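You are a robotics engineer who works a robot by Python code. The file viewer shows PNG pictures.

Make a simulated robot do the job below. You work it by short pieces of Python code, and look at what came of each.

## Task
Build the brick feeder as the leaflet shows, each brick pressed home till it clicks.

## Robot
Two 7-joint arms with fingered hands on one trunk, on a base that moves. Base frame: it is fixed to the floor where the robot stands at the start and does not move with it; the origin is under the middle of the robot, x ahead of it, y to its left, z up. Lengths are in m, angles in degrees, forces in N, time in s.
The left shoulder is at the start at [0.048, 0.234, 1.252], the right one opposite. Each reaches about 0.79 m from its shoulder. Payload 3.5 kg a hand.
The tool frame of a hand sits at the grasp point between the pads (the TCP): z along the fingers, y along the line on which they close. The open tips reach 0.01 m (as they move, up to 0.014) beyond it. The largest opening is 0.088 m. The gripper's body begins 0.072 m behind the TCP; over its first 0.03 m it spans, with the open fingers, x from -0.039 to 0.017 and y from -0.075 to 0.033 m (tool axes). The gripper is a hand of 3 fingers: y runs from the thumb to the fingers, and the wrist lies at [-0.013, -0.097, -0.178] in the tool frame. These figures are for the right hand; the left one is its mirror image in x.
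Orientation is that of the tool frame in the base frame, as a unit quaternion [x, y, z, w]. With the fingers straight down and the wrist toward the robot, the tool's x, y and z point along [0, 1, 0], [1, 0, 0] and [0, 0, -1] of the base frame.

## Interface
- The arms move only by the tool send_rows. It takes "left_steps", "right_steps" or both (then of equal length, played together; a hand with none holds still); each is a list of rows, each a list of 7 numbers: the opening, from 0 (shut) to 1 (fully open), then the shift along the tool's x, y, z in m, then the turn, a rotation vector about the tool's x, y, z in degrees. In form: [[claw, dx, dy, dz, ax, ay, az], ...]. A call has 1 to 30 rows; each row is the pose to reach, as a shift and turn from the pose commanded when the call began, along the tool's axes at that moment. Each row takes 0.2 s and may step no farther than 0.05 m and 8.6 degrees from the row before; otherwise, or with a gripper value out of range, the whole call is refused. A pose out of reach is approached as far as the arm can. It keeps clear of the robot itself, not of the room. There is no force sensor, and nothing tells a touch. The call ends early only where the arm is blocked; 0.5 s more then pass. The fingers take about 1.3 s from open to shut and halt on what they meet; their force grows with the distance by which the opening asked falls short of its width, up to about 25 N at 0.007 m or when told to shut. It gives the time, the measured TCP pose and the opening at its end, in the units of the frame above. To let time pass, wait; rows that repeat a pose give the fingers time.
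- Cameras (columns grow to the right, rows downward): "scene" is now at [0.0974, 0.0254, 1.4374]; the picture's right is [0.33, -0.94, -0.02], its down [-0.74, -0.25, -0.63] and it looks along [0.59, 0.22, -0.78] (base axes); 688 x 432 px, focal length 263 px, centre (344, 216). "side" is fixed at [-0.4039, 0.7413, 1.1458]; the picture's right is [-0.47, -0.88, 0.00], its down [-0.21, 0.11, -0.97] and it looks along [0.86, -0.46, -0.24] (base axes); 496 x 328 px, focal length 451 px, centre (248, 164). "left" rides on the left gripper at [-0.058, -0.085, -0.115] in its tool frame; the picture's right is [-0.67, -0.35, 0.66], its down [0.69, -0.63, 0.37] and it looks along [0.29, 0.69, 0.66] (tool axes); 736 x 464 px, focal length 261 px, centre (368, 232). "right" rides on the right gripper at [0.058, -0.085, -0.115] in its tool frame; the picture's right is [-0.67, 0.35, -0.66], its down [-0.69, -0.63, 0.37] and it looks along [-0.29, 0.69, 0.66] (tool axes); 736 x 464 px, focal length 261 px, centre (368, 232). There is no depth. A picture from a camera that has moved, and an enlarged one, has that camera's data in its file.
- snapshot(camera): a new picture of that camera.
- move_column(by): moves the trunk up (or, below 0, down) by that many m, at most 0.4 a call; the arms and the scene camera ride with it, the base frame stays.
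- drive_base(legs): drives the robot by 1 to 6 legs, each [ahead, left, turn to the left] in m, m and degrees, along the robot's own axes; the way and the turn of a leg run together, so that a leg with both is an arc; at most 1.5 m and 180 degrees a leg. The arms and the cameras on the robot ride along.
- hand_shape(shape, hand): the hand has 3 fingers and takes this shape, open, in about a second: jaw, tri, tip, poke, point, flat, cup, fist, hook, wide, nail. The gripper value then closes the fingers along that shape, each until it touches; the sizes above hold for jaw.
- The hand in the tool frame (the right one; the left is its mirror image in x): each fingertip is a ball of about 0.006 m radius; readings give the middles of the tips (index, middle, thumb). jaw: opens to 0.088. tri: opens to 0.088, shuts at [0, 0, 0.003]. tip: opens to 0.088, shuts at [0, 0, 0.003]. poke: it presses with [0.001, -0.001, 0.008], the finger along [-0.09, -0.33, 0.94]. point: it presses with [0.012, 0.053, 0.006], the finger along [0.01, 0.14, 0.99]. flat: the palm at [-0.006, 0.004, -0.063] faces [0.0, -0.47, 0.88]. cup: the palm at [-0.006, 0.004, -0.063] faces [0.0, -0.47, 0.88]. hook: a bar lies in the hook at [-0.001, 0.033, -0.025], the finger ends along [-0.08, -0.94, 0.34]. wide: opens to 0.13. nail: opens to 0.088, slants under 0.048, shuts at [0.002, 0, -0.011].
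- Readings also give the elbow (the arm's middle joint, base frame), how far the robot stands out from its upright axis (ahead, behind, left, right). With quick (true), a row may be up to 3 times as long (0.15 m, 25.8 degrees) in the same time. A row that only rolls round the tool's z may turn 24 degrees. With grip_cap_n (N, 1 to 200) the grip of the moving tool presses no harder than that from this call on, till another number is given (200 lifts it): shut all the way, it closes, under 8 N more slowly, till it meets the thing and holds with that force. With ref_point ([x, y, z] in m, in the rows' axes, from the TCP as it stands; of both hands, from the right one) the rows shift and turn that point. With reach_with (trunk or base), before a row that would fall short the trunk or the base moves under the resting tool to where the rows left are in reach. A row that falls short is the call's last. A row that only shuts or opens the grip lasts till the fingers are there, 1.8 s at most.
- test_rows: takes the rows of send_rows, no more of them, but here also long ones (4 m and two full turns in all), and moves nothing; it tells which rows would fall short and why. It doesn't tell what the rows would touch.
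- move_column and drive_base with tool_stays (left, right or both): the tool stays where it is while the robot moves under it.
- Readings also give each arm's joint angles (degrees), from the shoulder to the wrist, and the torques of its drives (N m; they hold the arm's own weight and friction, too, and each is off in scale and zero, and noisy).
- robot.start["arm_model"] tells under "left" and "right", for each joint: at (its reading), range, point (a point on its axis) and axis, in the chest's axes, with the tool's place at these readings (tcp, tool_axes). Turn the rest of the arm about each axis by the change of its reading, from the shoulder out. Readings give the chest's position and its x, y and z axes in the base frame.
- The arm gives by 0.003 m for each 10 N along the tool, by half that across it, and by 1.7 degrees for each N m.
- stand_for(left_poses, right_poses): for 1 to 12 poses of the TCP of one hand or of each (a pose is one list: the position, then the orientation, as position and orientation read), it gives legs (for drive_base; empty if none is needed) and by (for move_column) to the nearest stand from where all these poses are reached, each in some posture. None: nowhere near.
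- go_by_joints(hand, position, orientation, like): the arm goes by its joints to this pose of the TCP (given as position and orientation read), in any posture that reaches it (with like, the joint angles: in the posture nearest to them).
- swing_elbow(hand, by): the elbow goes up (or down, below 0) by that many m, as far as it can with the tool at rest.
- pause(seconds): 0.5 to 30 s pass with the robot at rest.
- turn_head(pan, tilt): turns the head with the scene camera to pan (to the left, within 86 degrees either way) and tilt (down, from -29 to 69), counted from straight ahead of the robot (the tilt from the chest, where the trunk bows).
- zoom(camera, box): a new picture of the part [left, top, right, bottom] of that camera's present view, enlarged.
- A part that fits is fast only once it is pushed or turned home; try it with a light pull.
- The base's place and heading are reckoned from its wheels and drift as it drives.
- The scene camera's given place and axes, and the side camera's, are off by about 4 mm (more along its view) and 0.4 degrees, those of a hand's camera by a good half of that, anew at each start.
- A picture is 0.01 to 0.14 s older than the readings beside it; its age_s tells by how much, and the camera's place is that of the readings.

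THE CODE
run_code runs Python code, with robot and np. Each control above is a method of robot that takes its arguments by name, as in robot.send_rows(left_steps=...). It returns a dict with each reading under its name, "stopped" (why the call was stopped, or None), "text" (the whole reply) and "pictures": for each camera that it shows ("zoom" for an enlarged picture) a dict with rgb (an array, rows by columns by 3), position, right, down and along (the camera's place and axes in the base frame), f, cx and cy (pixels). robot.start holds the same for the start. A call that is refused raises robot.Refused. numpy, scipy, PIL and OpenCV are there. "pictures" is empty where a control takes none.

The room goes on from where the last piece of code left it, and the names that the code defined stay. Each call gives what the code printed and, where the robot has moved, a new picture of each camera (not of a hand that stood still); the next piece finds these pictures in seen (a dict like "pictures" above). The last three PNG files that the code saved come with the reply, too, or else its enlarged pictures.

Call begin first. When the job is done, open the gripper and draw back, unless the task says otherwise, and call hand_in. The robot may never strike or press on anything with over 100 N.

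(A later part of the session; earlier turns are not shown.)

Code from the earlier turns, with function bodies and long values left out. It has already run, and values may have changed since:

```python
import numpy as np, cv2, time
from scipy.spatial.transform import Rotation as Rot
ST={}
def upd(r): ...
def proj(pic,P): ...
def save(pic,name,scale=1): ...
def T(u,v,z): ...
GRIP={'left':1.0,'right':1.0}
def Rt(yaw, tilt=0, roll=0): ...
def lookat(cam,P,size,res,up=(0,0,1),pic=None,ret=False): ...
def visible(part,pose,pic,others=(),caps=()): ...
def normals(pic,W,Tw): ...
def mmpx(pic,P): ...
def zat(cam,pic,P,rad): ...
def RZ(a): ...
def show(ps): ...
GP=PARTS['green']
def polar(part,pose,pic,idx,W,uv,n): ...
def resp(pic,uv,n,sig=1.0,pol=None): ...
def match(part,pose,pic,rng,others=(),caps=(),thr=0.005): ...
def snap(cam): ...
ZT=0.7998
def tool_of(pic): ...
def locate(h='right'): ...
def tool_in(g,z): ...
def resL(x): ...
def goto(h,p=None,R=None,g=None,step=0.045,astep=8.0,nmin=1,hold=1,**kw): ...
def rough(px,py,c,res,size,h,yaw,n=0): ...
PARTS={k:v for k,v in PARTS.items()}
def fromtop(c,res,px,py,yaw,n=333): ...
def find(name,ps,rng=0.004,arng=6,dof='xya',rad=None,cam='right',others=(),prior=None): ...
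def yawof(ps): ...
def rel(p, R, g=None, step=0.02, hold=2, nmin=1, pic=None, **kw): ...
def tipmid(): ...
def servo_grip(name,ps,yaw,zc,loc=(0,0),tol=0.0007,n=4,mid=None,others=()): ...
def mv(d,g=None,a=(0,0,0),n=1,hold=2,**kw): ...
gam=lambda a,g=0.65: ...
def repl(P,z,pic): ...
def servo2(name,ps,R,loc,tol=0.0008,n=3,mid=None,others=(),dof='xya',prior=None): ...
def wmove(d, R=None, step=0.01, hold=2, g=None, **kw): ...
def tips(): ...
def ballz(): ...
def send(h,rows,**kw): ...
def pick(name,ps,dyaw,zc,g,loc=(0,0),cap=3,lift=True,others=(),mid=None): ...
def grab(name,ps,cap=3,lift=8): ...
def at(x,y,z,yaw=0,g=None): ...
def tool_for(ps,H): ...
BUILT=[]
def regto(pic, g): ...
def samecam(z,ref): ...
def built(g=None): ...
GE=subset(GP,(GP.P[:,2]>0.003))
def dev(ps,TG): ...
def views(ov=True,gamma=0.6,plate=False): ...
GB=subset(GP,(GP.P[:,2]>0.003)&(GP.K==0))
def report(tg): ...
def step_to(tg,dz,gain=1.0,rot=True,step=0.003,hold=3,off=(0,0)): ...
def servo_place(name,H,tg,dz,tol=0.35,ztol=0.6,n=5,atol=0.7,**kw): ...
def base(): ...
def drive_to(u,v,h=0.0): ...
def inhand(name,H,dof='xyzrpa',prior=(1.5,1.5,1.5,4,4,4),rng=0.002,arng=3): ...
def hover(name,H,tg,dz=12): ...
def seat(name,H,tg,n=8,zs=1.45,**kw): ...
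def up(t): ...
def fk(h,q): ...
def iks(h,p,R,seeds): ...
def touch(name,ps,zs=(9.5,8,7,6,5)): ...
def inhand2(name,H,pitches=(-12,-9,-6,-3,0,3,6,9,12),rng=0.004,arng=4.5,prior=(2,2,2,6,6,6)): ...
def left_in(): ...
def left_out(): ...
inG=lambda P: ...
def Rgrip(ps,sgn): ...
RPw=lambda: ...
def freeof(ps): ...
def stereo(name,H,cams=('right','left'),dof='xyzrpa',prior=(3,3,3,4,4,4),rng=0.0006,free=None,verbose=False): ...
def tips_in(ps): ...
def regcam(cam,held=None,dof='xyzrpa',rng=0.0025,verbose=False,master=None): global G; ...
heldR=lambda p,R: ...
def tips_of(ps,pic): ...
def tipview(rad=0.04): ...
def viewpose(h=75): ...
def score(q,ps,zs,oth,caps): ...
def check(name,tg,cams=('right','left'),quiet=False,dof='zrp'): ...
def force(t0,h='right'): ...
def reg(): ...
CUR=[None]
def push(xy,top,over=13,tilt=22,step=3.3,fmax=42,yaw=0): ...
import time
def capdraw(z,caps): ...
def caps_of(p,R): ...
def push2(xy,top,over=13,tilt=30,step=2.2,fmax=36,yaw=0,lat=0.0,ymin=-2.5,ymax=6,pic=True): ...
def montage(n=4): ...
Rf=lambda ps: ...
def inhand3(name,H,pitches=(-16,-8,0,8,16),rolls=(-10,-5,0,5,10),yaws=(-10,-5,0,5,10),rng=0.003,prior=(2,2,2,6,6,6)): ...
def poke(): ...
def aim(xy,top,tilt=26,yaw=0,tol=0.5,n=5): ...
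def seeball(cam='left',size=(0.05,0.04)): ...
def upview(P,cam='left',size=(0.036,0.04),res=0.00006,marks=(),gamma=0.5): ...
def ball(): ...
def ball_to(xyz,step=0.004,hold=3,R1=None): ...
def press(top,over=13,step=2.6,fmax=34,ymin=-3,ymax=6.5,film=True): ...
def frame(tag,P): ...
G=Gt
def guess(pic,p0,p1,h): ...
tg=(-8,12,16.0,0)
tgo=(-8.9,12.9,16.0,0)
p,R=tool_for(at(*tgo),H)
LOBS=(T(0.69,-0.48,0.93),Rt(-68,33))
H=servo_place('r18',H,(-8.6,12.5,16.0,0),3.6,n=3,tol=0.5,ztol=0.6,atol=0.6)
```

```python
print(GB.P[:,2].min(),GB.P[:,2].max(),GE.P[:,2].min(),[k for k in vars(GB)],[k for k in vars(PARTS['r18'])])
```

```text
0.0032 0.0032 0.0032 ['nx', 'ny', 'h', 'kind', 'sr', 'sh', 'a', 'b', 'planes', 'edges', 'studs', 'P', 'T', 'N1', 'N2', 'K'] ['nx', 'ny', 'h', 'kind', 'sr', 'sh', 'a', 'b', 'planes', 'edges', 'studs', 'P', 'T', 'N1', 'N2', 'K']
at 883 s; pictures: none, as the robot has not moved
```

```python
import copy
def subpart(q,k):
    s=copy.copy(q)
    for a in('P','T','N1','N2','K'): setattr(s,a,getattr(q,a)[k])
    return s
TOPP={n:subpart(q,q.P[:,2]>0.0003) for n,q in PARTS.items()}
DARK=set()
def items_of(g):
    return [(GE,g)]+[(TOPP[n],at(x,y,z,a,g)) for n,x,y,z,a in BUILT]
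def usable(): return [0]+[i+1 for i,b in enumerate(BUILT) if b[0]!='k23' and b[1:4] not in DARK]
def coarseG(g,pic,extra,caps,rng,arng,st,ast=1,axes=None):
    its=items_of(g);rs=np.random.RandomState(0);S=[]
    for i in usable():
        q,ps=its[i];idx=visible(q,ps,pic,its[:i]+its[i+1:]+extra,caps)
        e=idx[q.K[idx]==0][::2];s_=rs.permutation(idx[q.K[idx]==1])[:60];idx=np.r_[e,s_].astype(int)
        if len(idx)<4: continue
        W=ps[1].apply(q.P[idx])+ps[0];Tn=ps[1].apply(q.T[idx]);uv,n=normals(pic,W,Tn)
        S.append((W,Tn,polar(q,ps,pic,idx,W,uv,n),np.where(q.K[idx]==0,1,0.5)))
    W,Tn,pol,w=[np.concatenate(x) for x in zip(*S)];gg=np.arange(-rng,rng+1e-9,st);ax=np.eye(3)[:2] if axes is None else np.array(axes)
    off=np.array([a*ax[0]+b*ax[1] for a in gg for b in gg]);sig=max(1.0,round(mmpx(pic,g[0])*st*1000*0.5,1));best=(-1,None)
    for da in np.arange(-arng,arng+1e-9,ast):
        Rz=Rot.from_euler('z',da,degrees=True);W2=Rz.apply(W-g[0])+g[0];uv,n=normals(pic,W2,Rz.apply(Tn))
        r=resp(pic,proj(pic,W2[None]+off[:,None]),n[None],sig,pol[None])*sig;sc=(np.minimum(r,0.15)**0.7*w).sum(1)/w.sum();i=sc.argmax()
        if sc[i]>best[0]: best=(sc[i],(g[0]+off[i],Rz*g[1]))
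    return best[1]
def fitG(g,pic,extra,caps,dof,rngs,prior):
    di=['xyzrpa'.index(c) for c in dof];p0,R0=g;x=np.zeros(6);U=usable()
    mk=lambda x:(p0+x[:3]*0.001,Rot.from_rotvec(x[3:],degrees=True)*R0)
    for rg in rngs:
        g=mk(x);its=items_of(g);ms=[]
        for i in U:
            q,ps=its[i];m=match(q,ps,pic,rg,its[:i]+its[i+1:]+extra,caps)
            if m is not None and len(m['idx'])>4: ms.append((g[1].inv().apply(ps[1].apply(q.P[m['idx']])+ps[0]-g[0]),m['uv'],m['n'],m['w'],q.K[m['idx']]))
        L,UV,N,W,K=[np.concatenate(a) for a in zip(*ms)];k=mmpx(pic,g[0])
        res=lambda g:((proj(pic,g[1].apply(L)+g[0])-UV)*N).sum(1)
        for it in range(4):
            rw=W/np.sqrt(1+(res(mk(x))/max(0.6,rg*1000*k*0.3))**2) if it else W
            def f(y):
                z=x.copy();z[di]=y;return np.r_[res(mk(z))*rw,y/np.array(prior)*3]
            y=x[di];f0=f(y);J=np.stack([(f(y+e*0.01)-f0)/0.01 for e in np.eye(len(di))],1);x[di]=y-np.linalg.solve(J.T@J+1e-6*np.eye(len(di)),J.T@f0)
    g=mk(x);fitG.q=np.percentile(abs(res(g))[K==0]/k,60);return g
def scoreG(g,pic,extra,caps):
    its=items_of(g);s=0;n=0
    for i in usable():
        q,ps=its[i];idx=visible(q,ps,pic,its[:i]+its[i+1:]+extra,caps)
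        if len(idx)<4: continue
        W=ps[1].apply(q.P[idx])+ps[0];uv,nn=normals(pic,W,ps[1].apply(q.T[idx]));r=resp(pic,uv,nn,1.0,polar(q,ps,pic,idx,W,uv,nn));w=np.where(q.K[idx]==0,1,0.3);s+=(np.minimum(r,0.12)**0.7*w).sum();n+=w.sum()
    return s/n
regcam_old=regcam
def regcam(cam,held=None,dof='xyzrpa',rng=0.0025,verbose=False,master=None,jump=0.004):
    global G
    pic=snap(cam);master=(cam=='right') if master is None else master;res=[]
    for att in range(2):
        z=zat(cam,pic,G[0]+[0,0,0.01],0.056+0.012*att)
        p,R=tool_of(z if cam=='right' else snap('right'));caps=caps_of(p,R);ex=[held(p,R)] if held else []
        d=G[0]-z['position'];d/=np.linalg.norm(d);a=np.cross(d,[0,0,1]);a/=np.linalg.norm(a)
        if master: g=coarseG(G,z,ex,caps,[0.0045,0.017][att],[2,7][att],[0.0006,0.001][att])
        else: g=coarseG(G,z,ex,caps,[0.003,0.007][att],[0.75,1.5][att],0.0005,0.75,axes=[a,np.cross(d,a)])
        g=fitG(g,z,ex,caps,'xyza',(0.0012,0.0008),(3,3,3,2))
        g=fitG(g,z,ex,caps,dof,(0.0007,0.0005,0.0004,0.0003),(10,10,10,.25,.25,3))
        q=fitG.q;s=scoreG(g,z,ex,caps);res.append((q,s,g,z))
        if verbose: print(cam,att,'q %.3f s %.3f'%(q,s),show(g))
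        if q<{'right':0.12,'left':0.17,'scene':0.25}[cam]: break
    q,s,g,z=min(res,key=lambda t:t[0]/t[1]);regcam.q=q
    if q>0.24: raise RuntimeError('poor plate fit %s %.2f %s'%(cam,q,show(g)))
    if q>0.18: print('! plate fit',cam,round(q,2))
    if master:
        if np.linalg.norm((g[0]-G[0])[:2])>0.0018 or abs(yawof(g)-yawof(G))>0.5:
            G=(np.r_[g[0][:2],ZT],RZ(yawof(g)));print('base now',show(G))
    elif np.linalg.norm(g[0]-G[0])>0.005: print('!! plate seen far off by',cam,show(g))
    zr=regto(z,g);regcam.g=g
    return zr,samecam(pic,zr),g
t=time.time()
for i in range(3):
    H=stereo('r18',H,rng=0.0006,verbose=(i==0));report(tg)
print(time.time()-t);save(views(),'a.png');save(views(plate=True),'b.png')
```

```text
right 0 q 0.112 s 0.152 uvz [ 698.3  -626.65  799.83] yaw -73.87 pitch -0.05 roll 0.06
left 0 q 0.135 s 0.142 uvz [ 698.53 -628.24  800.72] yaw -73.92 pitch -0.03 roll -0.12
fit [ 0.08  0.11 -0.11 -0.01 -0.19  0.02] [(233, 241, 0.04), (375, 421, 0.103)] sd [0.09 0.11 0.13 0.52 0.28 0.16]
dev [0.5  0.33 4.09] rot [-0.04 -0.04  0.75] | hand [ 3.86  0.18 10.71] [0.04, 0.1] j1 12.9 j6 0.17
dev [0.47 0.32 4.11] rot [-0.07 -0.03  0.74] | hand [ 3.85  0.17 10.72] [0.04, 0.1] j1 12.9 j6 0.17
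dev [0.48 0.32 4.11] rot [-0.07 -0.04  0.74] | hand [ 3.85  0.17 10.72] [0.04, 0.1] j1 12.9 j6 0.17
34.23240113258362
at 883 s; pictures: a.png, b.png
```

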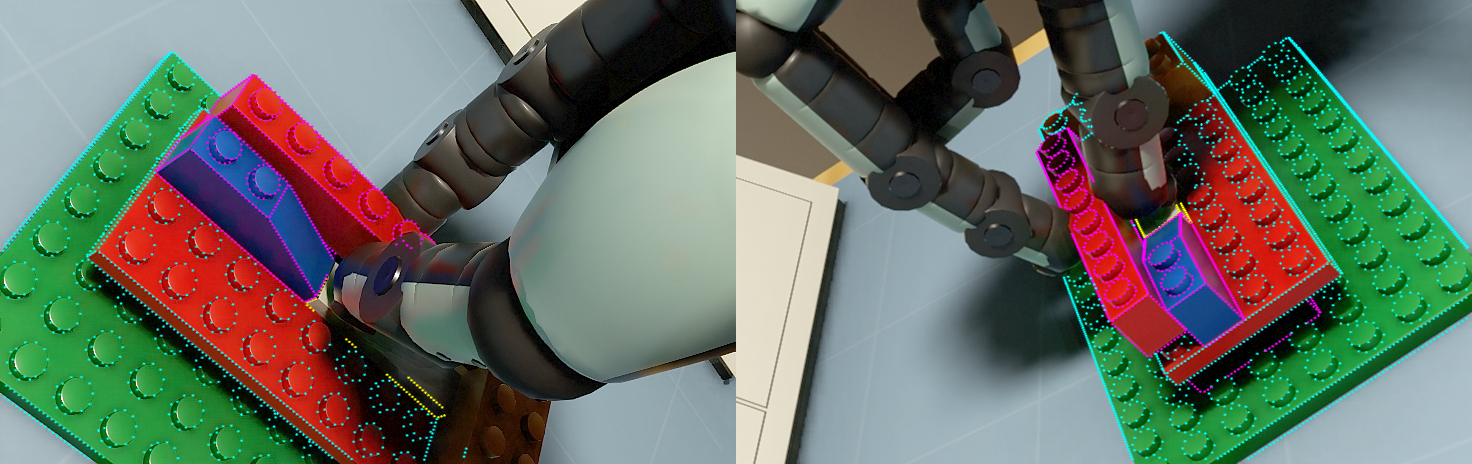

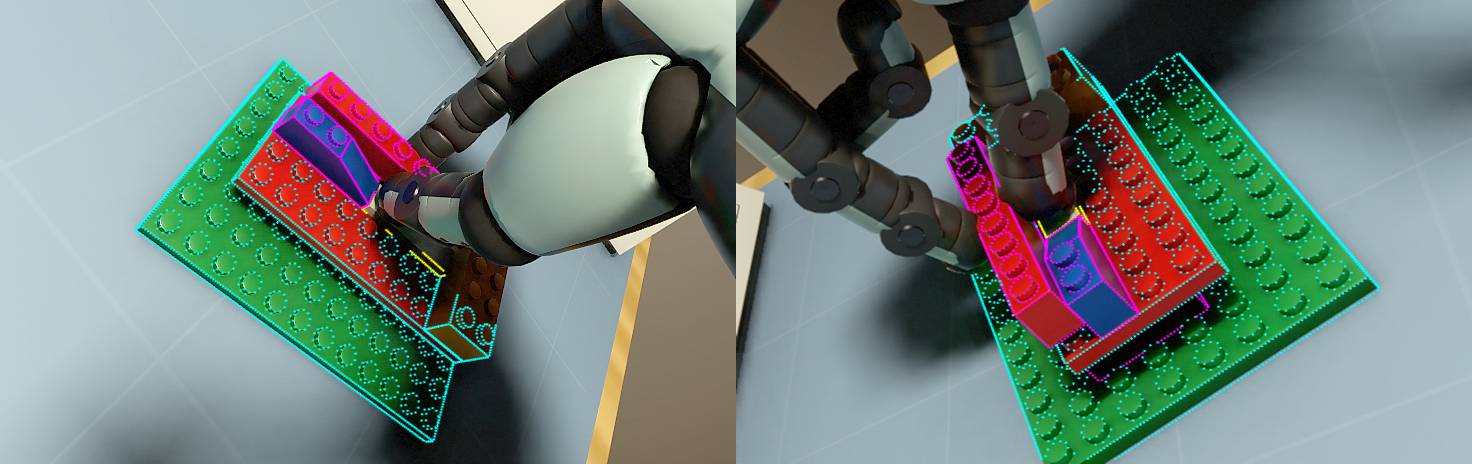

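```python
_step_to=step_to
def step_to(tg,dz,**kw):
    d,a=dev(stereo.ps,at(*tg))
    if d[2]<9 and (np.hypot(*d[:2])>2.8 or abs(a[2])>4.5): raise RuntimeError('guard %s %s'%(d,a))
    return _step_to(tg,dz,**kw)
H=servo_place('r18',H,(-8.15,12.25,16.0,0),2.7,n=3,tol=0.45,ztol=0.5,atol=0.5)
H,ok=seat('r18',H,tg,n=6);tips();save(views(),'a.png')
```

```text
dev [0.63 0.07 4.11] rot [-0.07 -0.04  0.74] | hand [ 3.85  0.17 10.72] [0.04, 0.1] j1 12.9 j6 0.17
dev [ 0.11 -0.03  4.04] rot [-0.56 -0.13  0.63] | hand [ 3.41  0.3  10.61] [0.04, 0.11] j1 11.2 j6 0.10
dev [-0.05 -0.24  4.1 ] rot [-0.69 -0.18  0.27] | hand [ 3.33  0.55 10.6 ] [0.04, 0.11] j1 10.5 j6 0.03
dev [-0.06 -0.27  4.22] rot [-0.17 -0.22  0.33] | hand [ 3.26  0.49 10.58] [0.04, 0.11] j1 9.5 j6 0.00
dev [-0.25 -0.07  4.15] rot [-0.5  -0.19  0.22] | hand [ 3.24  0.65 10.57] [0.04, 0.1] j1 8.5 j6 -0.14
dev [-0.28 -0.14  4.09] rot [-0.81 -0.18  0.09] | hand [ 3.16  0.83 10.5 ] [0.04, 0.11] j1 7.7 j6 -0.24
dev [-0.21 -0.01  4.09] rot [-0.91 -0.25  0.29] | hand [ 3.2   0.66 10.54] [0.04, 0.11] j1 7.8 j6 -0.18
dev [-0.22  0.04  4.07] rot [-0.9  -0.22  0.42] | hand [ 3.22  0.58 10.52] [0.04, 0.11] j1 7.2 j6 -0.31
dev [-0.26 -0.    4.07] rot [-1.   -0.24  0.33] | hand [ 3.18  0.56 10.48] [0.05, 0.11] j1 6.3 j6 -0.41
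dev [-0.04 -0.08  4.02] rot [-1.27 -0.19  0.16] | hand [ 3.35  0.62 10.51] [0.05, 0.12] j1 5.8 j6 -0.55
890.9 0.0028 [[0.001, 0.0096, 0.0037], [-0.0074, -0.0031, -0.0437], [-0.0003, -0.0068, 0.0019]]
at 891 s; pictures: scene, side, a.png
```

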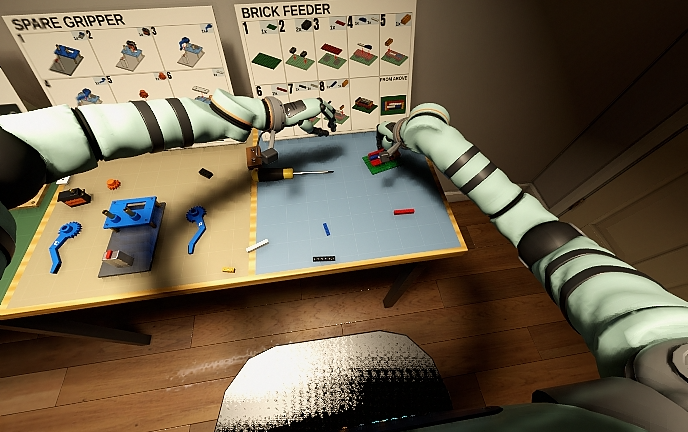

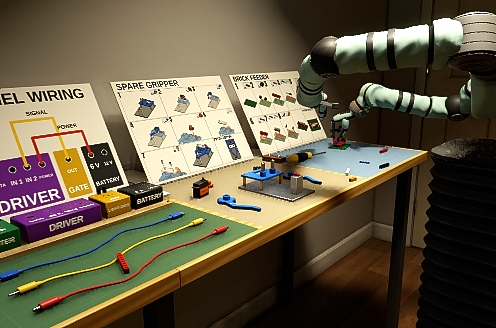

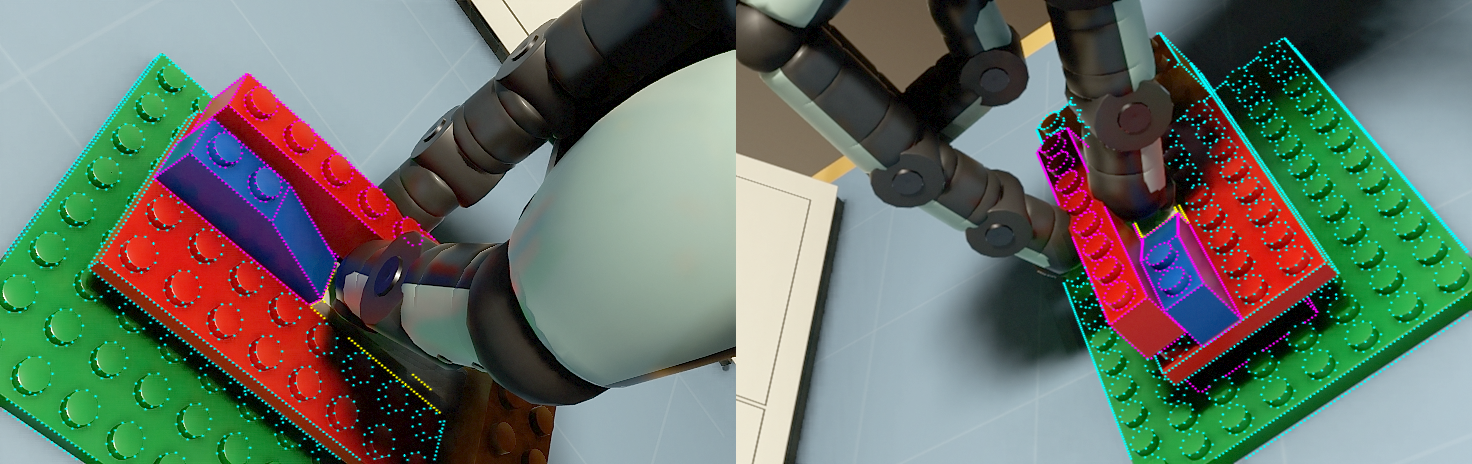

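```python
p,R=stereo.tool;t=np.array(ST['right_fingertips']);bt=inG(p+R.apply(t[2]));bi=inG(p+R.apply(t[0]));print(bt,bi)
CUR[0]=lambda p,R:(PARTS['r18'],(p+R.apply(H[0]),R*H[1]))
a=upview(at(-5,6,24)[0],size=(0.04,0.034),marks=[(at(*bt)[0],0.006),(at(*bi)[0],0.006)],gamma=0.42)
b=upview(at(-5,2,24)[0],cam='right',size=(0.04,0.034),marks=[(at(*bt)[0],0.006)],gamma=0.42)
save(np.hstack([a,b]),'a.png')
save(gam(lookat('side',at(-5,4,26)[0],(0.09,0.06),0.09/736),0.5),'b.png')
save(gam(lookat('scene',at(-5,4,26)[0],(0.12,0.09),0.12/736),0.5),'c.png')
```

```text
[-4.8364  3.3798 27.7218] [-5.398  19.9192 27.8738]
at 891 s; pictures: a.png, b.png, c.png
```

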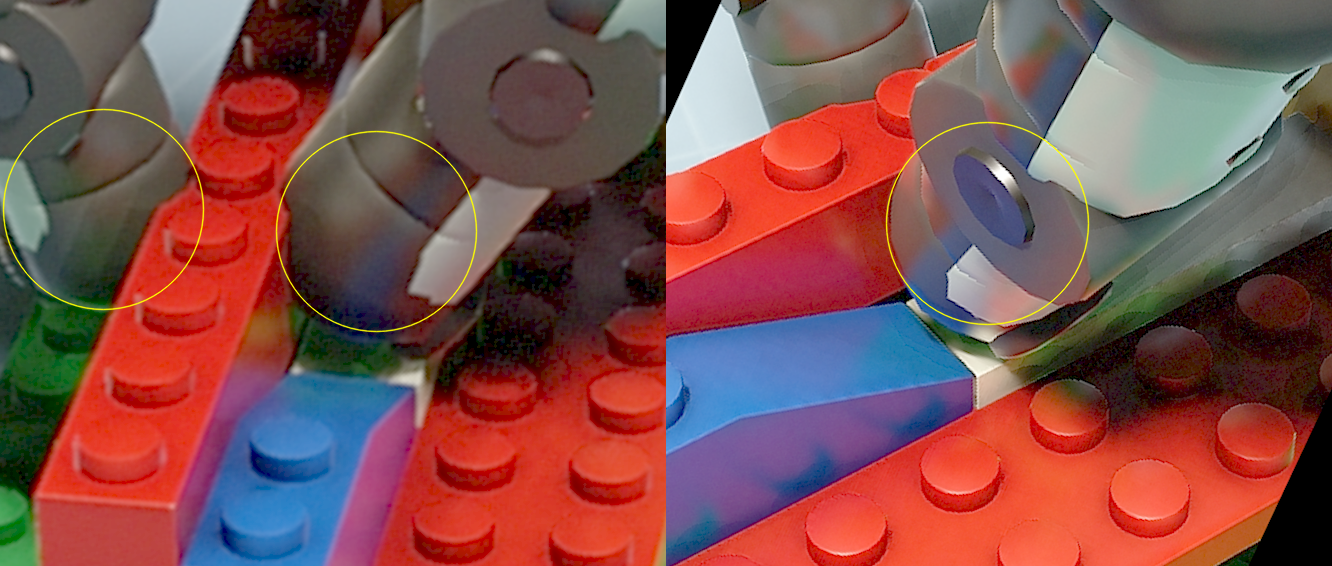

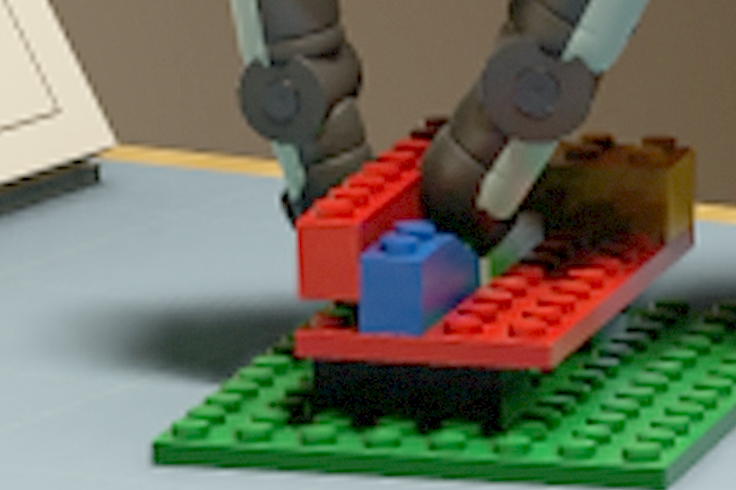

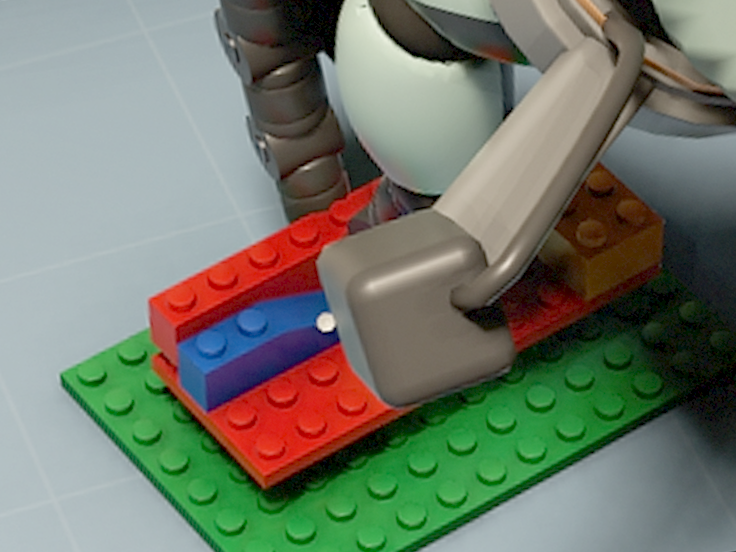

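```python
Rw=stereo.tool[1].inv()
mv(Rw.apply([0,0,7]),n=5,hold=2);H=stereo('r18',H);report(tg)
wmove([0,0,12],step=0.003,hold=0);wmove([0,0,25],step=0.01,hold=2)
H=inhand('r18',H,prior=(.7,.7,.7,4,4,4));tips()
PK=(T(0.60,-0.575,ZT),RZ(-75))
p,R=tool_for(PK,H);goto('right',p+[0,0,0.06],R,step=0.02,astep=5,hold=0);goto('right',p+[0,0,0.008],R,step=0.012,hold=3)
H=inhand('r18',H,prior=(.7,.7,.7,4,4,4));tips();save(find.im,'a.png')
save(gam(lookat('side',PK[0]+[0,0,0.012],(0.09,0.06),0.09/736),0.5),'b.png')
```

```text
dev [0.27 0.22 4.29] rot [-0.25  0.1  -0.38] | hand [ 3.69  0.41 10.65] [0.03, 0.1] j1 12.0 j6 0.01
in hand [ 3.61  0.27 10.82] by tips [ 3.35  0.7  11.42] grip height 8.6 uvz [ 710.18 -615.78  855.48] yaw -74.20 pitch -0.35 roll 0.79
894.9 0.0025 [[0.001, 0.0096, 0.0037], [-0.0074, -0.0031, -0.0437], [-0.0005, -0.0082, 0.0019]]
in hand [ 3.46  0.72 11.44] by tips [ 3.47  0.7  11.41] grip height 8.6 uvz [ 599.39 -576.85  808.74] yaw -74.96 pitch -0.40 roll 0.41
898.1 0.0025 [[0.001, 0.0096, 0.0037], [-0.0074, -0.0031, -0.0437], [-0.0005, -0.0082, 0.0019]]
at 898 s; pictures: scene, right, side, a.png, b.png
```

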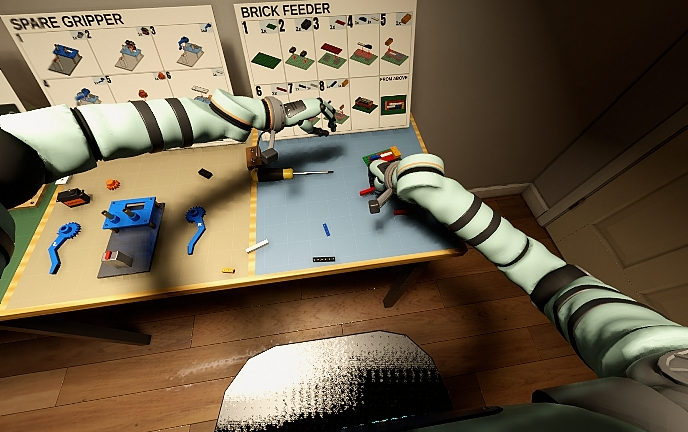

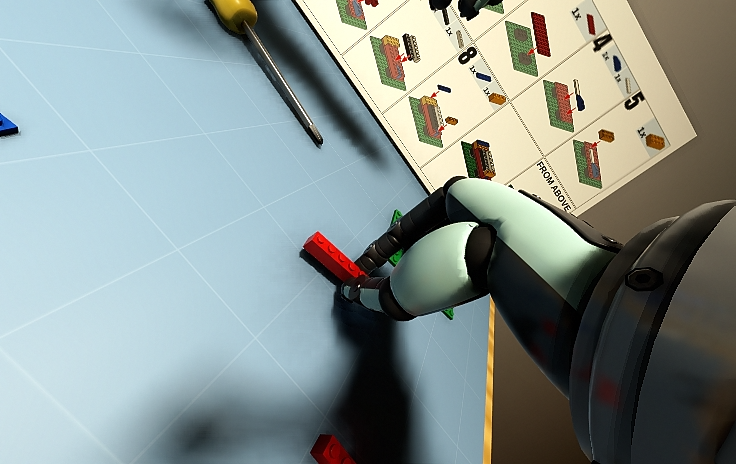

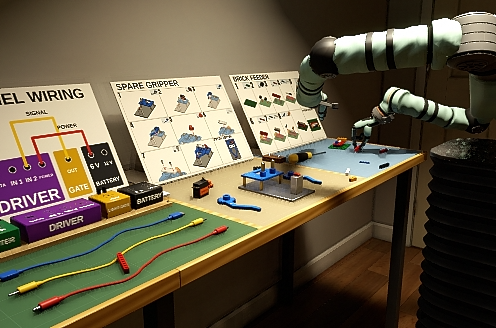

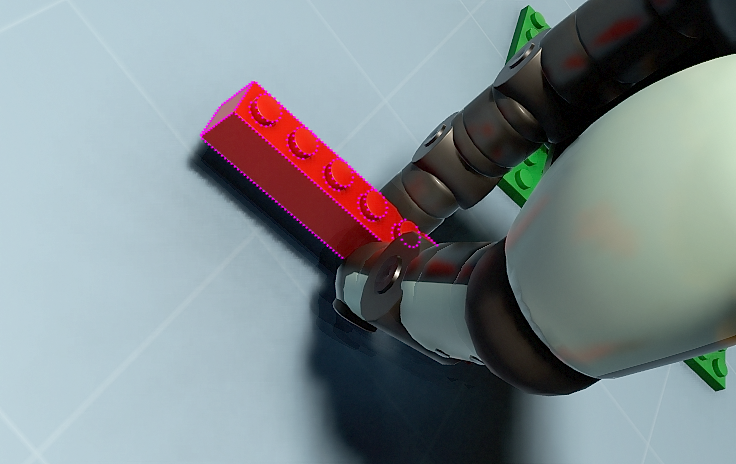

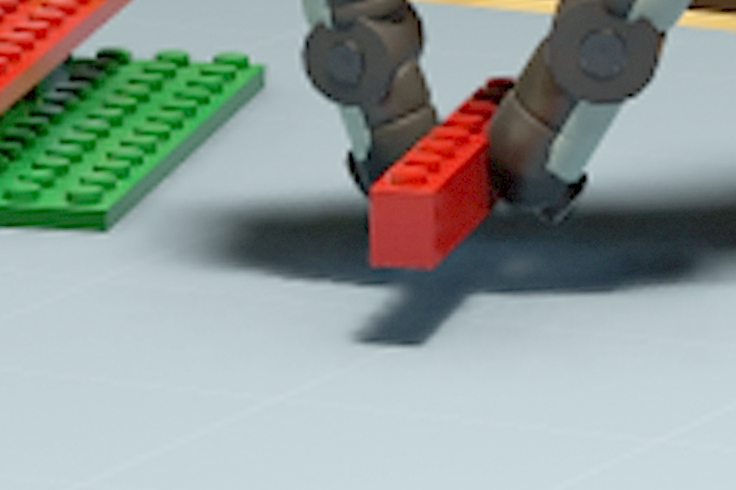

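```python
t0=np.array(ST['right_joint torques'])
wmove([0,0,-6.5],step=0.002,hold=2)
for i in range(3):
    p,R=tool_of(snap('right'));zb=((p+R.apply(H[0]))[2]-ZT)*1000;F=force(t0);print('bottom %.1f'%zb,np.round(F,1))
    if -F[2]>2.0 or zb<0.2: break
    wmove([0,0,-1.0],step=0.001,hold=2)
save(gam(lookat('side',PK[0]+[0,0,0.012],(0.09,0.06),0.09/736),0.5),'b.png')
mv([0,0,0],g=0.2,hold=2);wmove([0,0,30],step=0.008,hold=2)
ra=find('r18',(np.r_[inhand.ps[0][:2],ZT],RZ(yawof(inhand.ps))),rng=0.004,arng=4.5);save(find.im,'a.png')
```

```text
bottom 3.2 [-0.2 -0.5  0. ]
bottom 2.6 [-0.1 -0.1 -0. ]
bottom 1.2 [-0.3  0.2 -0.3]
fit [ 0.12 -0.13  0.    0.    0.    0.65] [(344, 354, 0.063)] sd [0.06 0.07 0.2 ]
r18 uvz [ 599.56 -575.33  799.8 ] yaw -75.81 pitch 0.00 roll 0.00
at 905 s; pictures: scene, right, side, b.png, a.png
```

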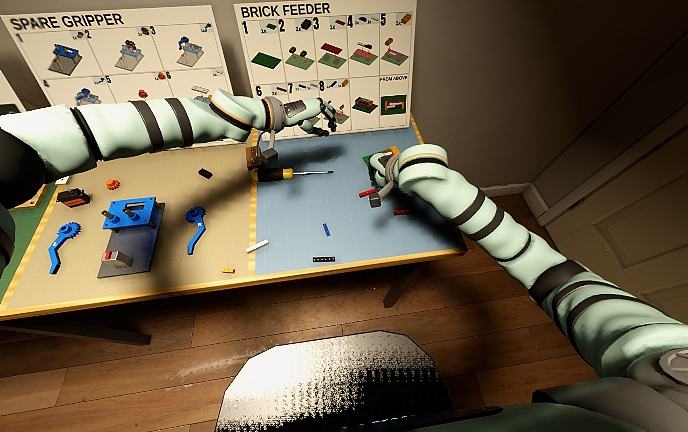

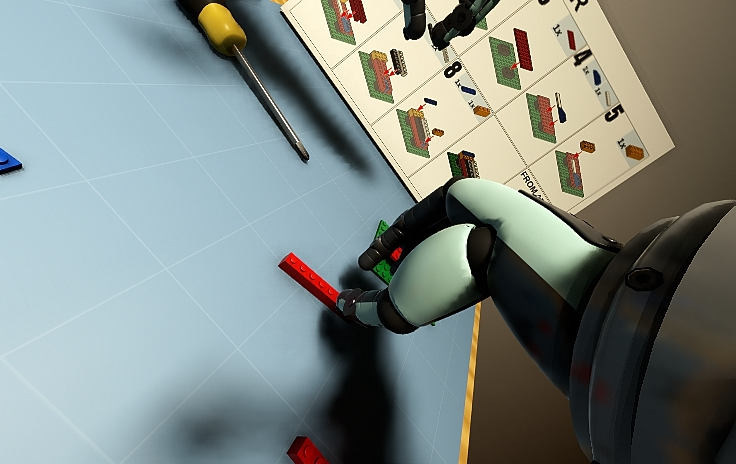

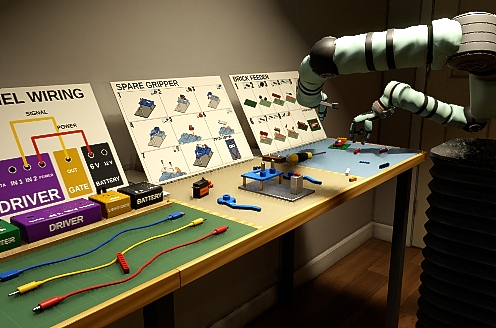

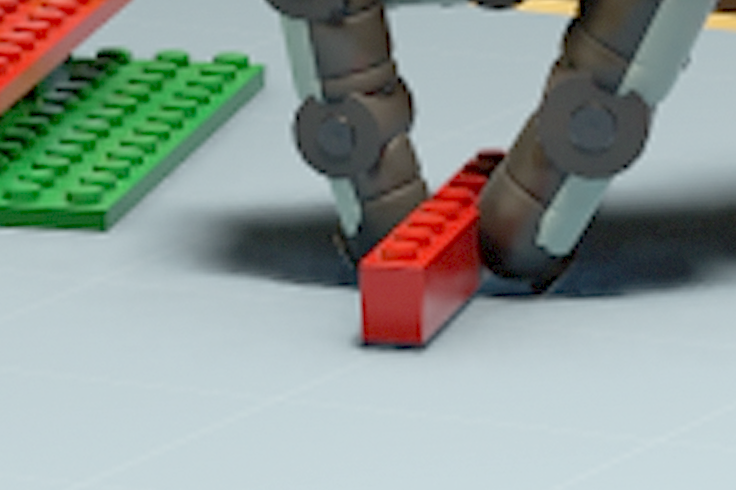

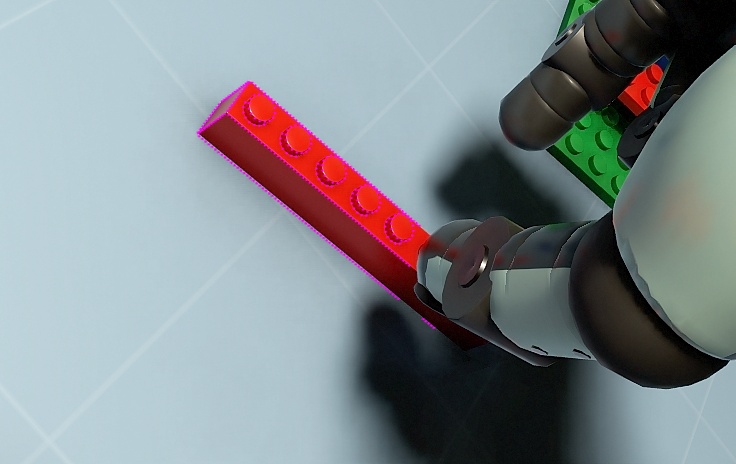

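```python
wmove([0,0,15],step=0.015,hold=0)
mv([0,0,0],g=0.7,hold=0,grip_cap_n=200);upd(robot.hand_shape(shape='nail',hand='right'));GRIP['right']=1.0
def pickn(name,ps,dyaw,zc,g,loc=(0,0),tilt=0,others=()):
    q=PARTS[name];Rf=lambda ps:Rt(yawof(ps)+dyaw,tilt)
    goto('right',ps[0]+ps[1].apply([loc[0],loc[1],0.05]),Rf(ps),g,hold=1)
    goto('right',ps[0]+ps[1].apply([loc[0],loc[1],q.h+0.008]),Rf(ps),g,hold=3,step=0.015)
    ps=servo2(name,ps,Rf,[loc[0],loc[1],q.h+0.013],n=1,tol=0.0006,others=others)
    ps=servo2(name,ps,Rf,[loc[0],loc[1],zc],n=2,tol=0.0009,others=others)
    return ps
ra=pickn('r18',ra,90,0.0148,0.2,tilt=6);save(find.im,'a.png');print(ballz());tips()
save(gam(lookat('side',ra[0]+[0,0,0.012],(0.09,0.06),0.09/736),0.5),'b.png')
save(gam(lookat('left',ra[0]+[0,0,0.012],(0.09,0.06),0.09/736),0.5),'c.png')
```

```text
fit [-0.23 -0.44  0.    0.    0.   -0.65] [(304, 312, 0.049)] sd [0.08 0.08 0.26]
r18 uvz [ 600.22 -576.29  799.8 ] yaw -75.71 pitch 0.00 roll 0.00
to go [-1.67  0.55  6.74] [ 0.24  0.31 -0.18]
fit [-0.37 -0.22  0.    0.    0.   -0.18] [(329, 347, 0.062)] sd [0.08 0.08 0.27]
r18 uvz [ 599.92 -576.3   799.8 ] yaw -75.89 pitch 0.00 roll 0.00
to go [ 0.36 -0.93 -0.98] [-0.15 -0.44 -0.14]
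fit [0.21 0.2  0.   0.   0.   0.75] [(330, 347, 0.065)] sd [0.08 0.08 0.27]
r18 uvz [ 599.93 -576.31  799.8 ] yaw -75.89 pitch 0.00 roll 0.00
to go [ 0.3  -1.72  6.78] [-0.15 -0.44 -0.13]
fit [0.18 0.08 0.   0.   0.   0.34] [(359, 370, 0.059)] sd [0.08 0.08 0.25]
r18 uvz [ 600.  -576.9  799.8] yaw -75.55 pitch 0.00 roll 0.00
to go [-0.42  0.29  1.31] [0.1  0.25 0.14]
fit [-0.04 -0.3   0.    0.    0.   -0.13] [(358, 369, 0.063)] sd [0.08 0.08 0.25]
r18 uvz [ 600.24 -576.46  799.8 ] yaw -75.68 pitch 0.00 roll 0.00
to go [ 0.42 -1.07 -0.62] [0.08 0.11 0.3 ]
0.014290437418585822
912.8 0.0178 [[0.0018, 0.0149, -0.0103], [-0.0068, -0.0035, -0.0394], [0.0023, -0.0162, -0.0113]]
at 913 s; pictures: scene, right, side, a.png, b.png, c.png
```

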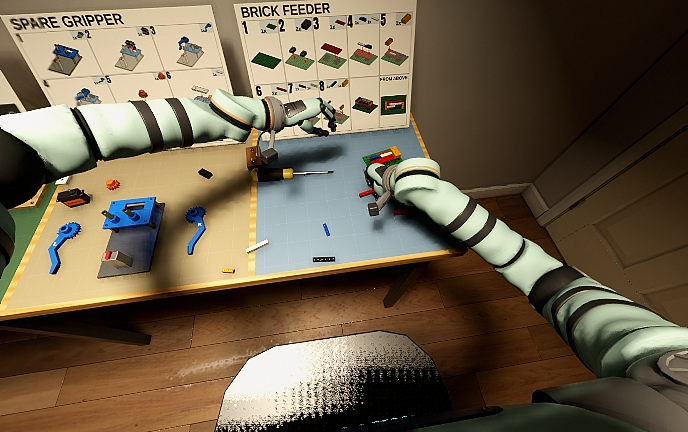

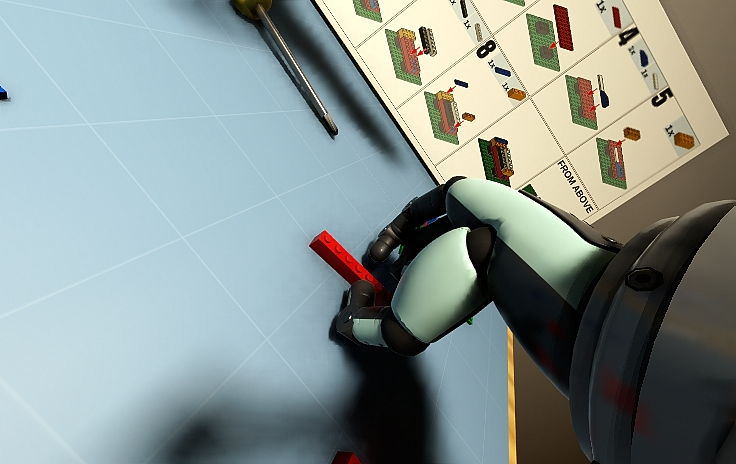

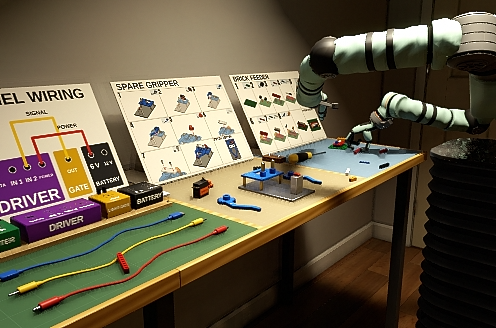

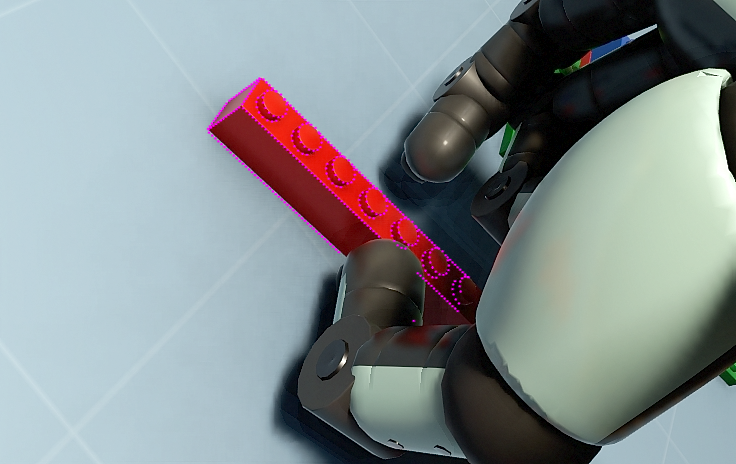

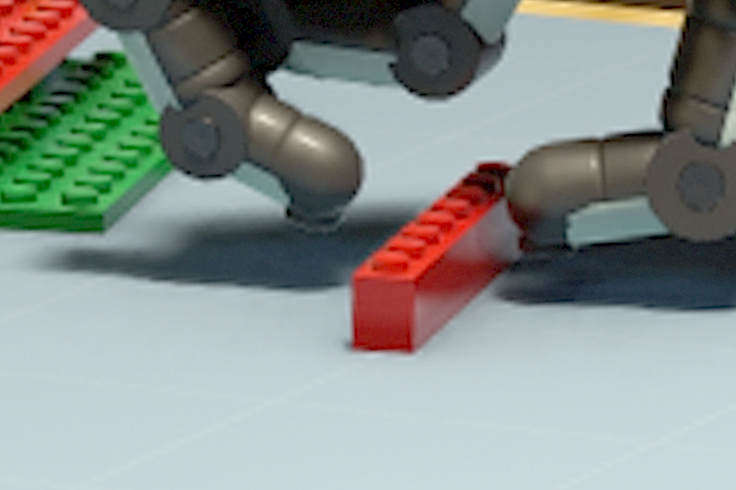

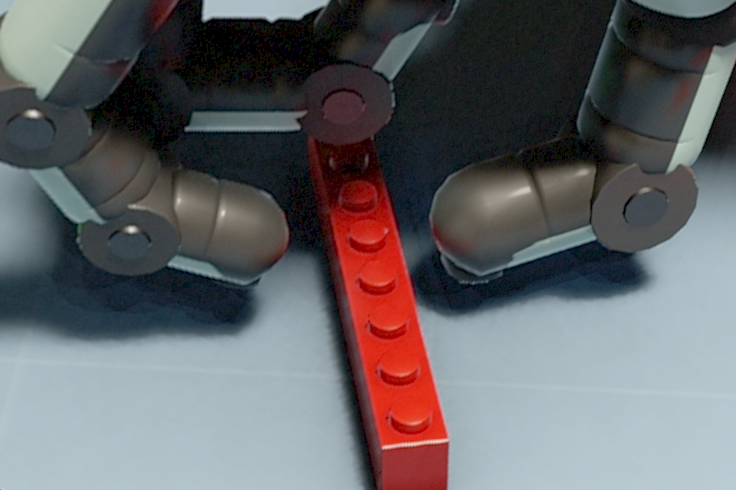

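```python
mv([0,-0.5,0.3],hold=2);print(ballz())
mv([0,0,0],g=0.0,hold=2,grip_cap_n=4);tips()
a=gam(lookat('side',ra[0]+[0,0,0.012],(0.07,0.045),0.07/736),0.5);b=gam(lookat('left',ra[0]+[0,0,0.012],(0.07,0.045),0.07/736),0.5)
ra2=find('r18',ra,rng=0.004,arng=4.5)
p,Rr=tool_of(find.z);H=(Rr.inv().apply(ra2[0]-p),Rr.inv()*ra2[1]);print(H[0]*1000)
wmove([0,0,4],step=0.002,hold=2);tips()
c=gam(lookat('side',ra[0]+[0,0,0.012],(0.07,0.045),0.07/736),0.5);d=gam(lookat('left',ra[0]+[0,0,0.012],(0.07,0.045),0.07/736),0.5)
save(np.vstack([np.hstack([a,b]),np.hstack([c,d])]),'b.png')
```

```text
0.012560889025125976
915.1 0.0022 [[0.0038, 0.005, -0.0101], [-0.0077, -0.003, -0.0455], [0.0021, -0.0105, -0.0117]]
fit [0.18 0.16 0.   0.   0.   0.25] [(274, 283, 0.097)] sd [0.12 0.12 0.39]
r18 uvz [ 596.7 -576.9  799.8] yaw -73.93 pitch 0.00 roll 0.00
[ 2.6981 -5.0816  1.8306]
916.2 0.0017 [[0.0038, 0.005, -0.0101], [-0.0069, -0.0035, -0.0462], [0.0022, -0.0116, -0.0115]]
at 916 s; pictures: scene, right, side, b.png
```

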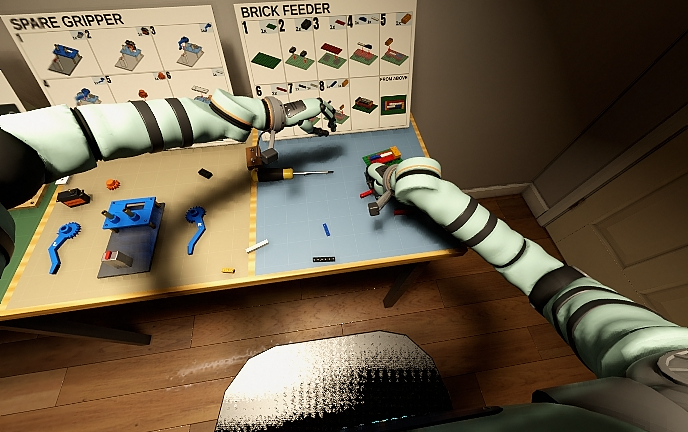

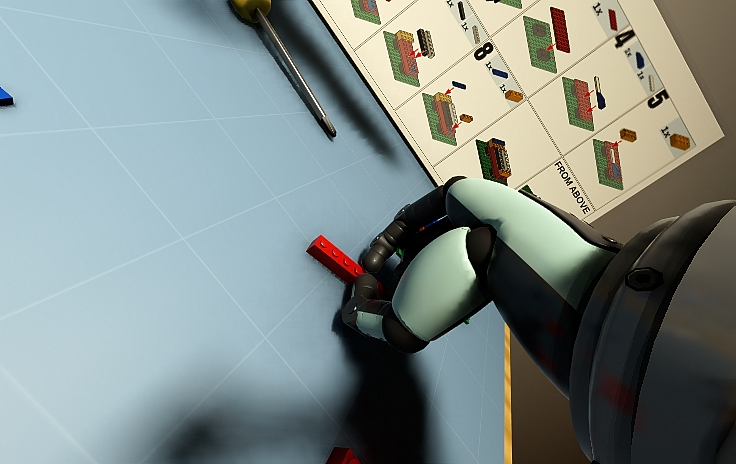

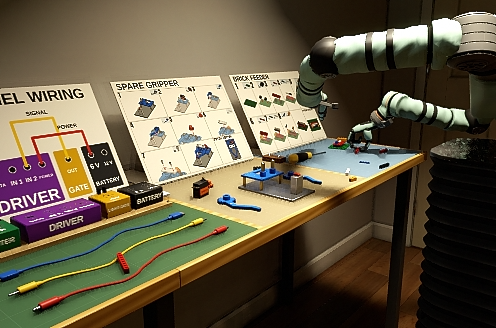

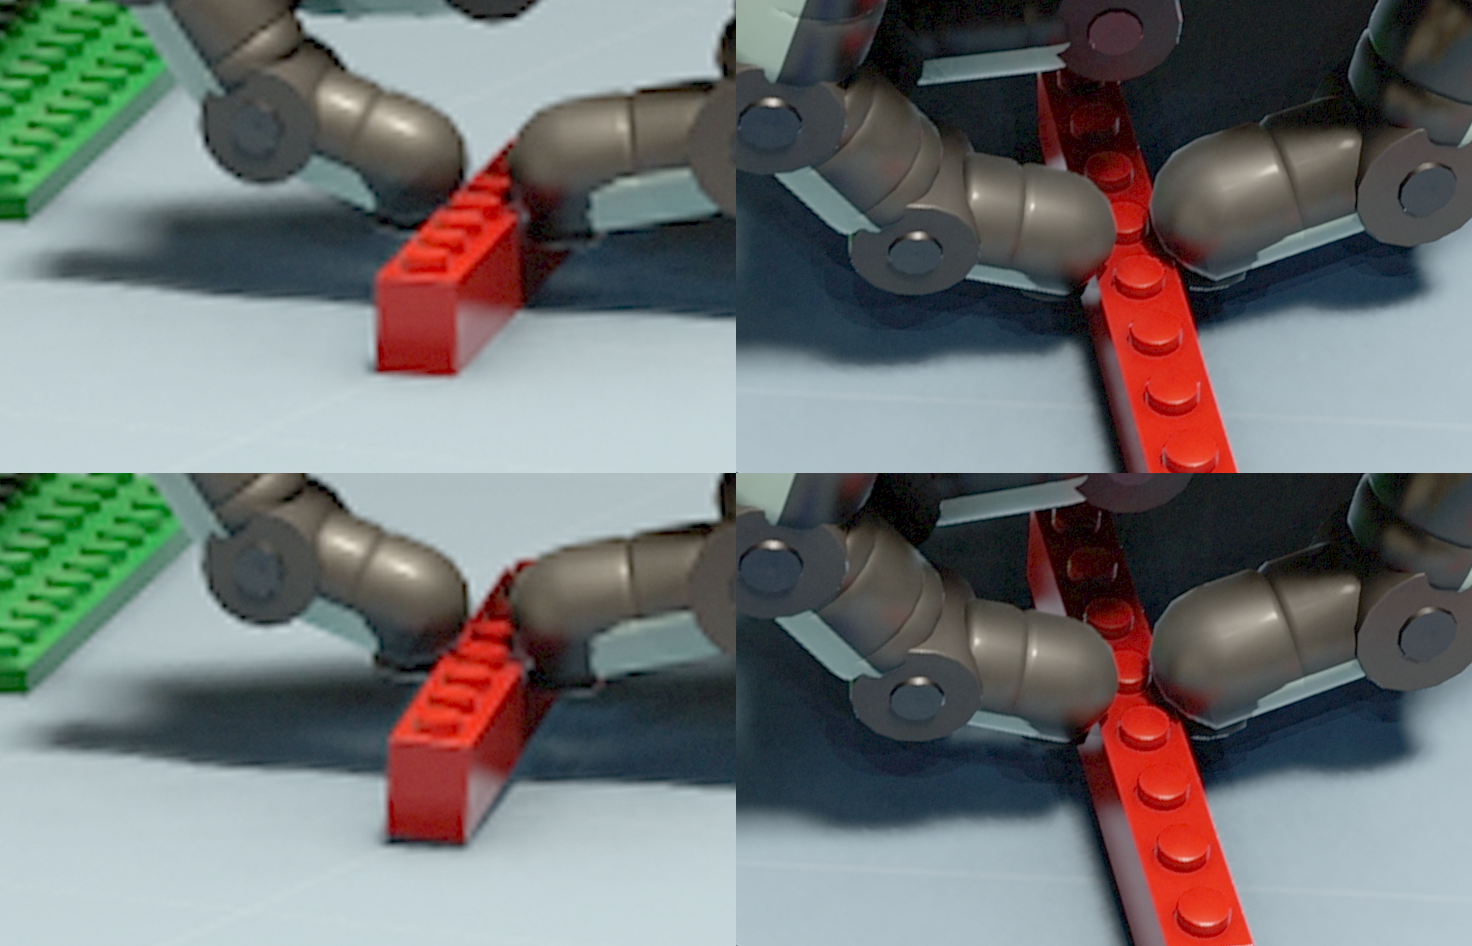

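```python
wmove([0,0,6],step=0.002,hold=2);tips()
H=inhand2('r18',H,pitches=(-8,-6,-4,-2,0,2,4,6,8),rng=0.003,arng=4.5)
c=gam(lookat('side',ra[0]+[0,0,0.014],(0.07,0.045),0.07/736),0.5)
upd(robot.pause(seconds=3));tips()
H=inhand2('r18',H,pitches=(-2,0,2),rng=0.0015,arng=3)
d=gam(lookat('side',ra[0]+[0,0,0.014],(0.07,0.045),0.07/736),0.5);save(np.hstack([c,d]),'b.png');save(find.im,'a.png')
save(gam(lookat('scene',ra[0]+[0,0,0.014],(0.12,0.08),0.12/736),0.5),'c.png')
```

```text
917.5 0.0018 [[0.0032, 0.0058, -0.0098], [-0.0069, -0.0035, -0.0462], [0.0022, -0.0116, -0.0115]]
fit [ 0.21  0.05  0.2   2.09 -1.45  0.67] [(289, 320, 0.065)] sd [0.87 0.41 0.88 0.8  1.01 0.69]
in hand [ 1.91 -5.47  1.58] up [ 0.085  0.061 -0.995] uvz [ 594.94 -578.81  810.76] yaw -72.59 pitch -5.26 roll 2.29
920.5 0.0011 [[0.0033, 0.0046, -0.0089], [-0.0074, -0.0027, -0.0474], [0.0022, -0.0116, -0.0115]]
fit [ 0.15 -0.66 -0.54 -2.9   2.39 -1.62] [(278, 295, 0.091)] sd [0.88 0.4  0.89 0.76 0.98 0.78]
in hand [ 1.6  -5.5   2.09] up [ 0.103  0.131 -0.986] uvz [ 595.01 -579.11  810.22] yaw -76.85 pitch -6.21 roll -1.38
at 921 s; pictures: scene, right, side, b.png, a.png, c.png
```

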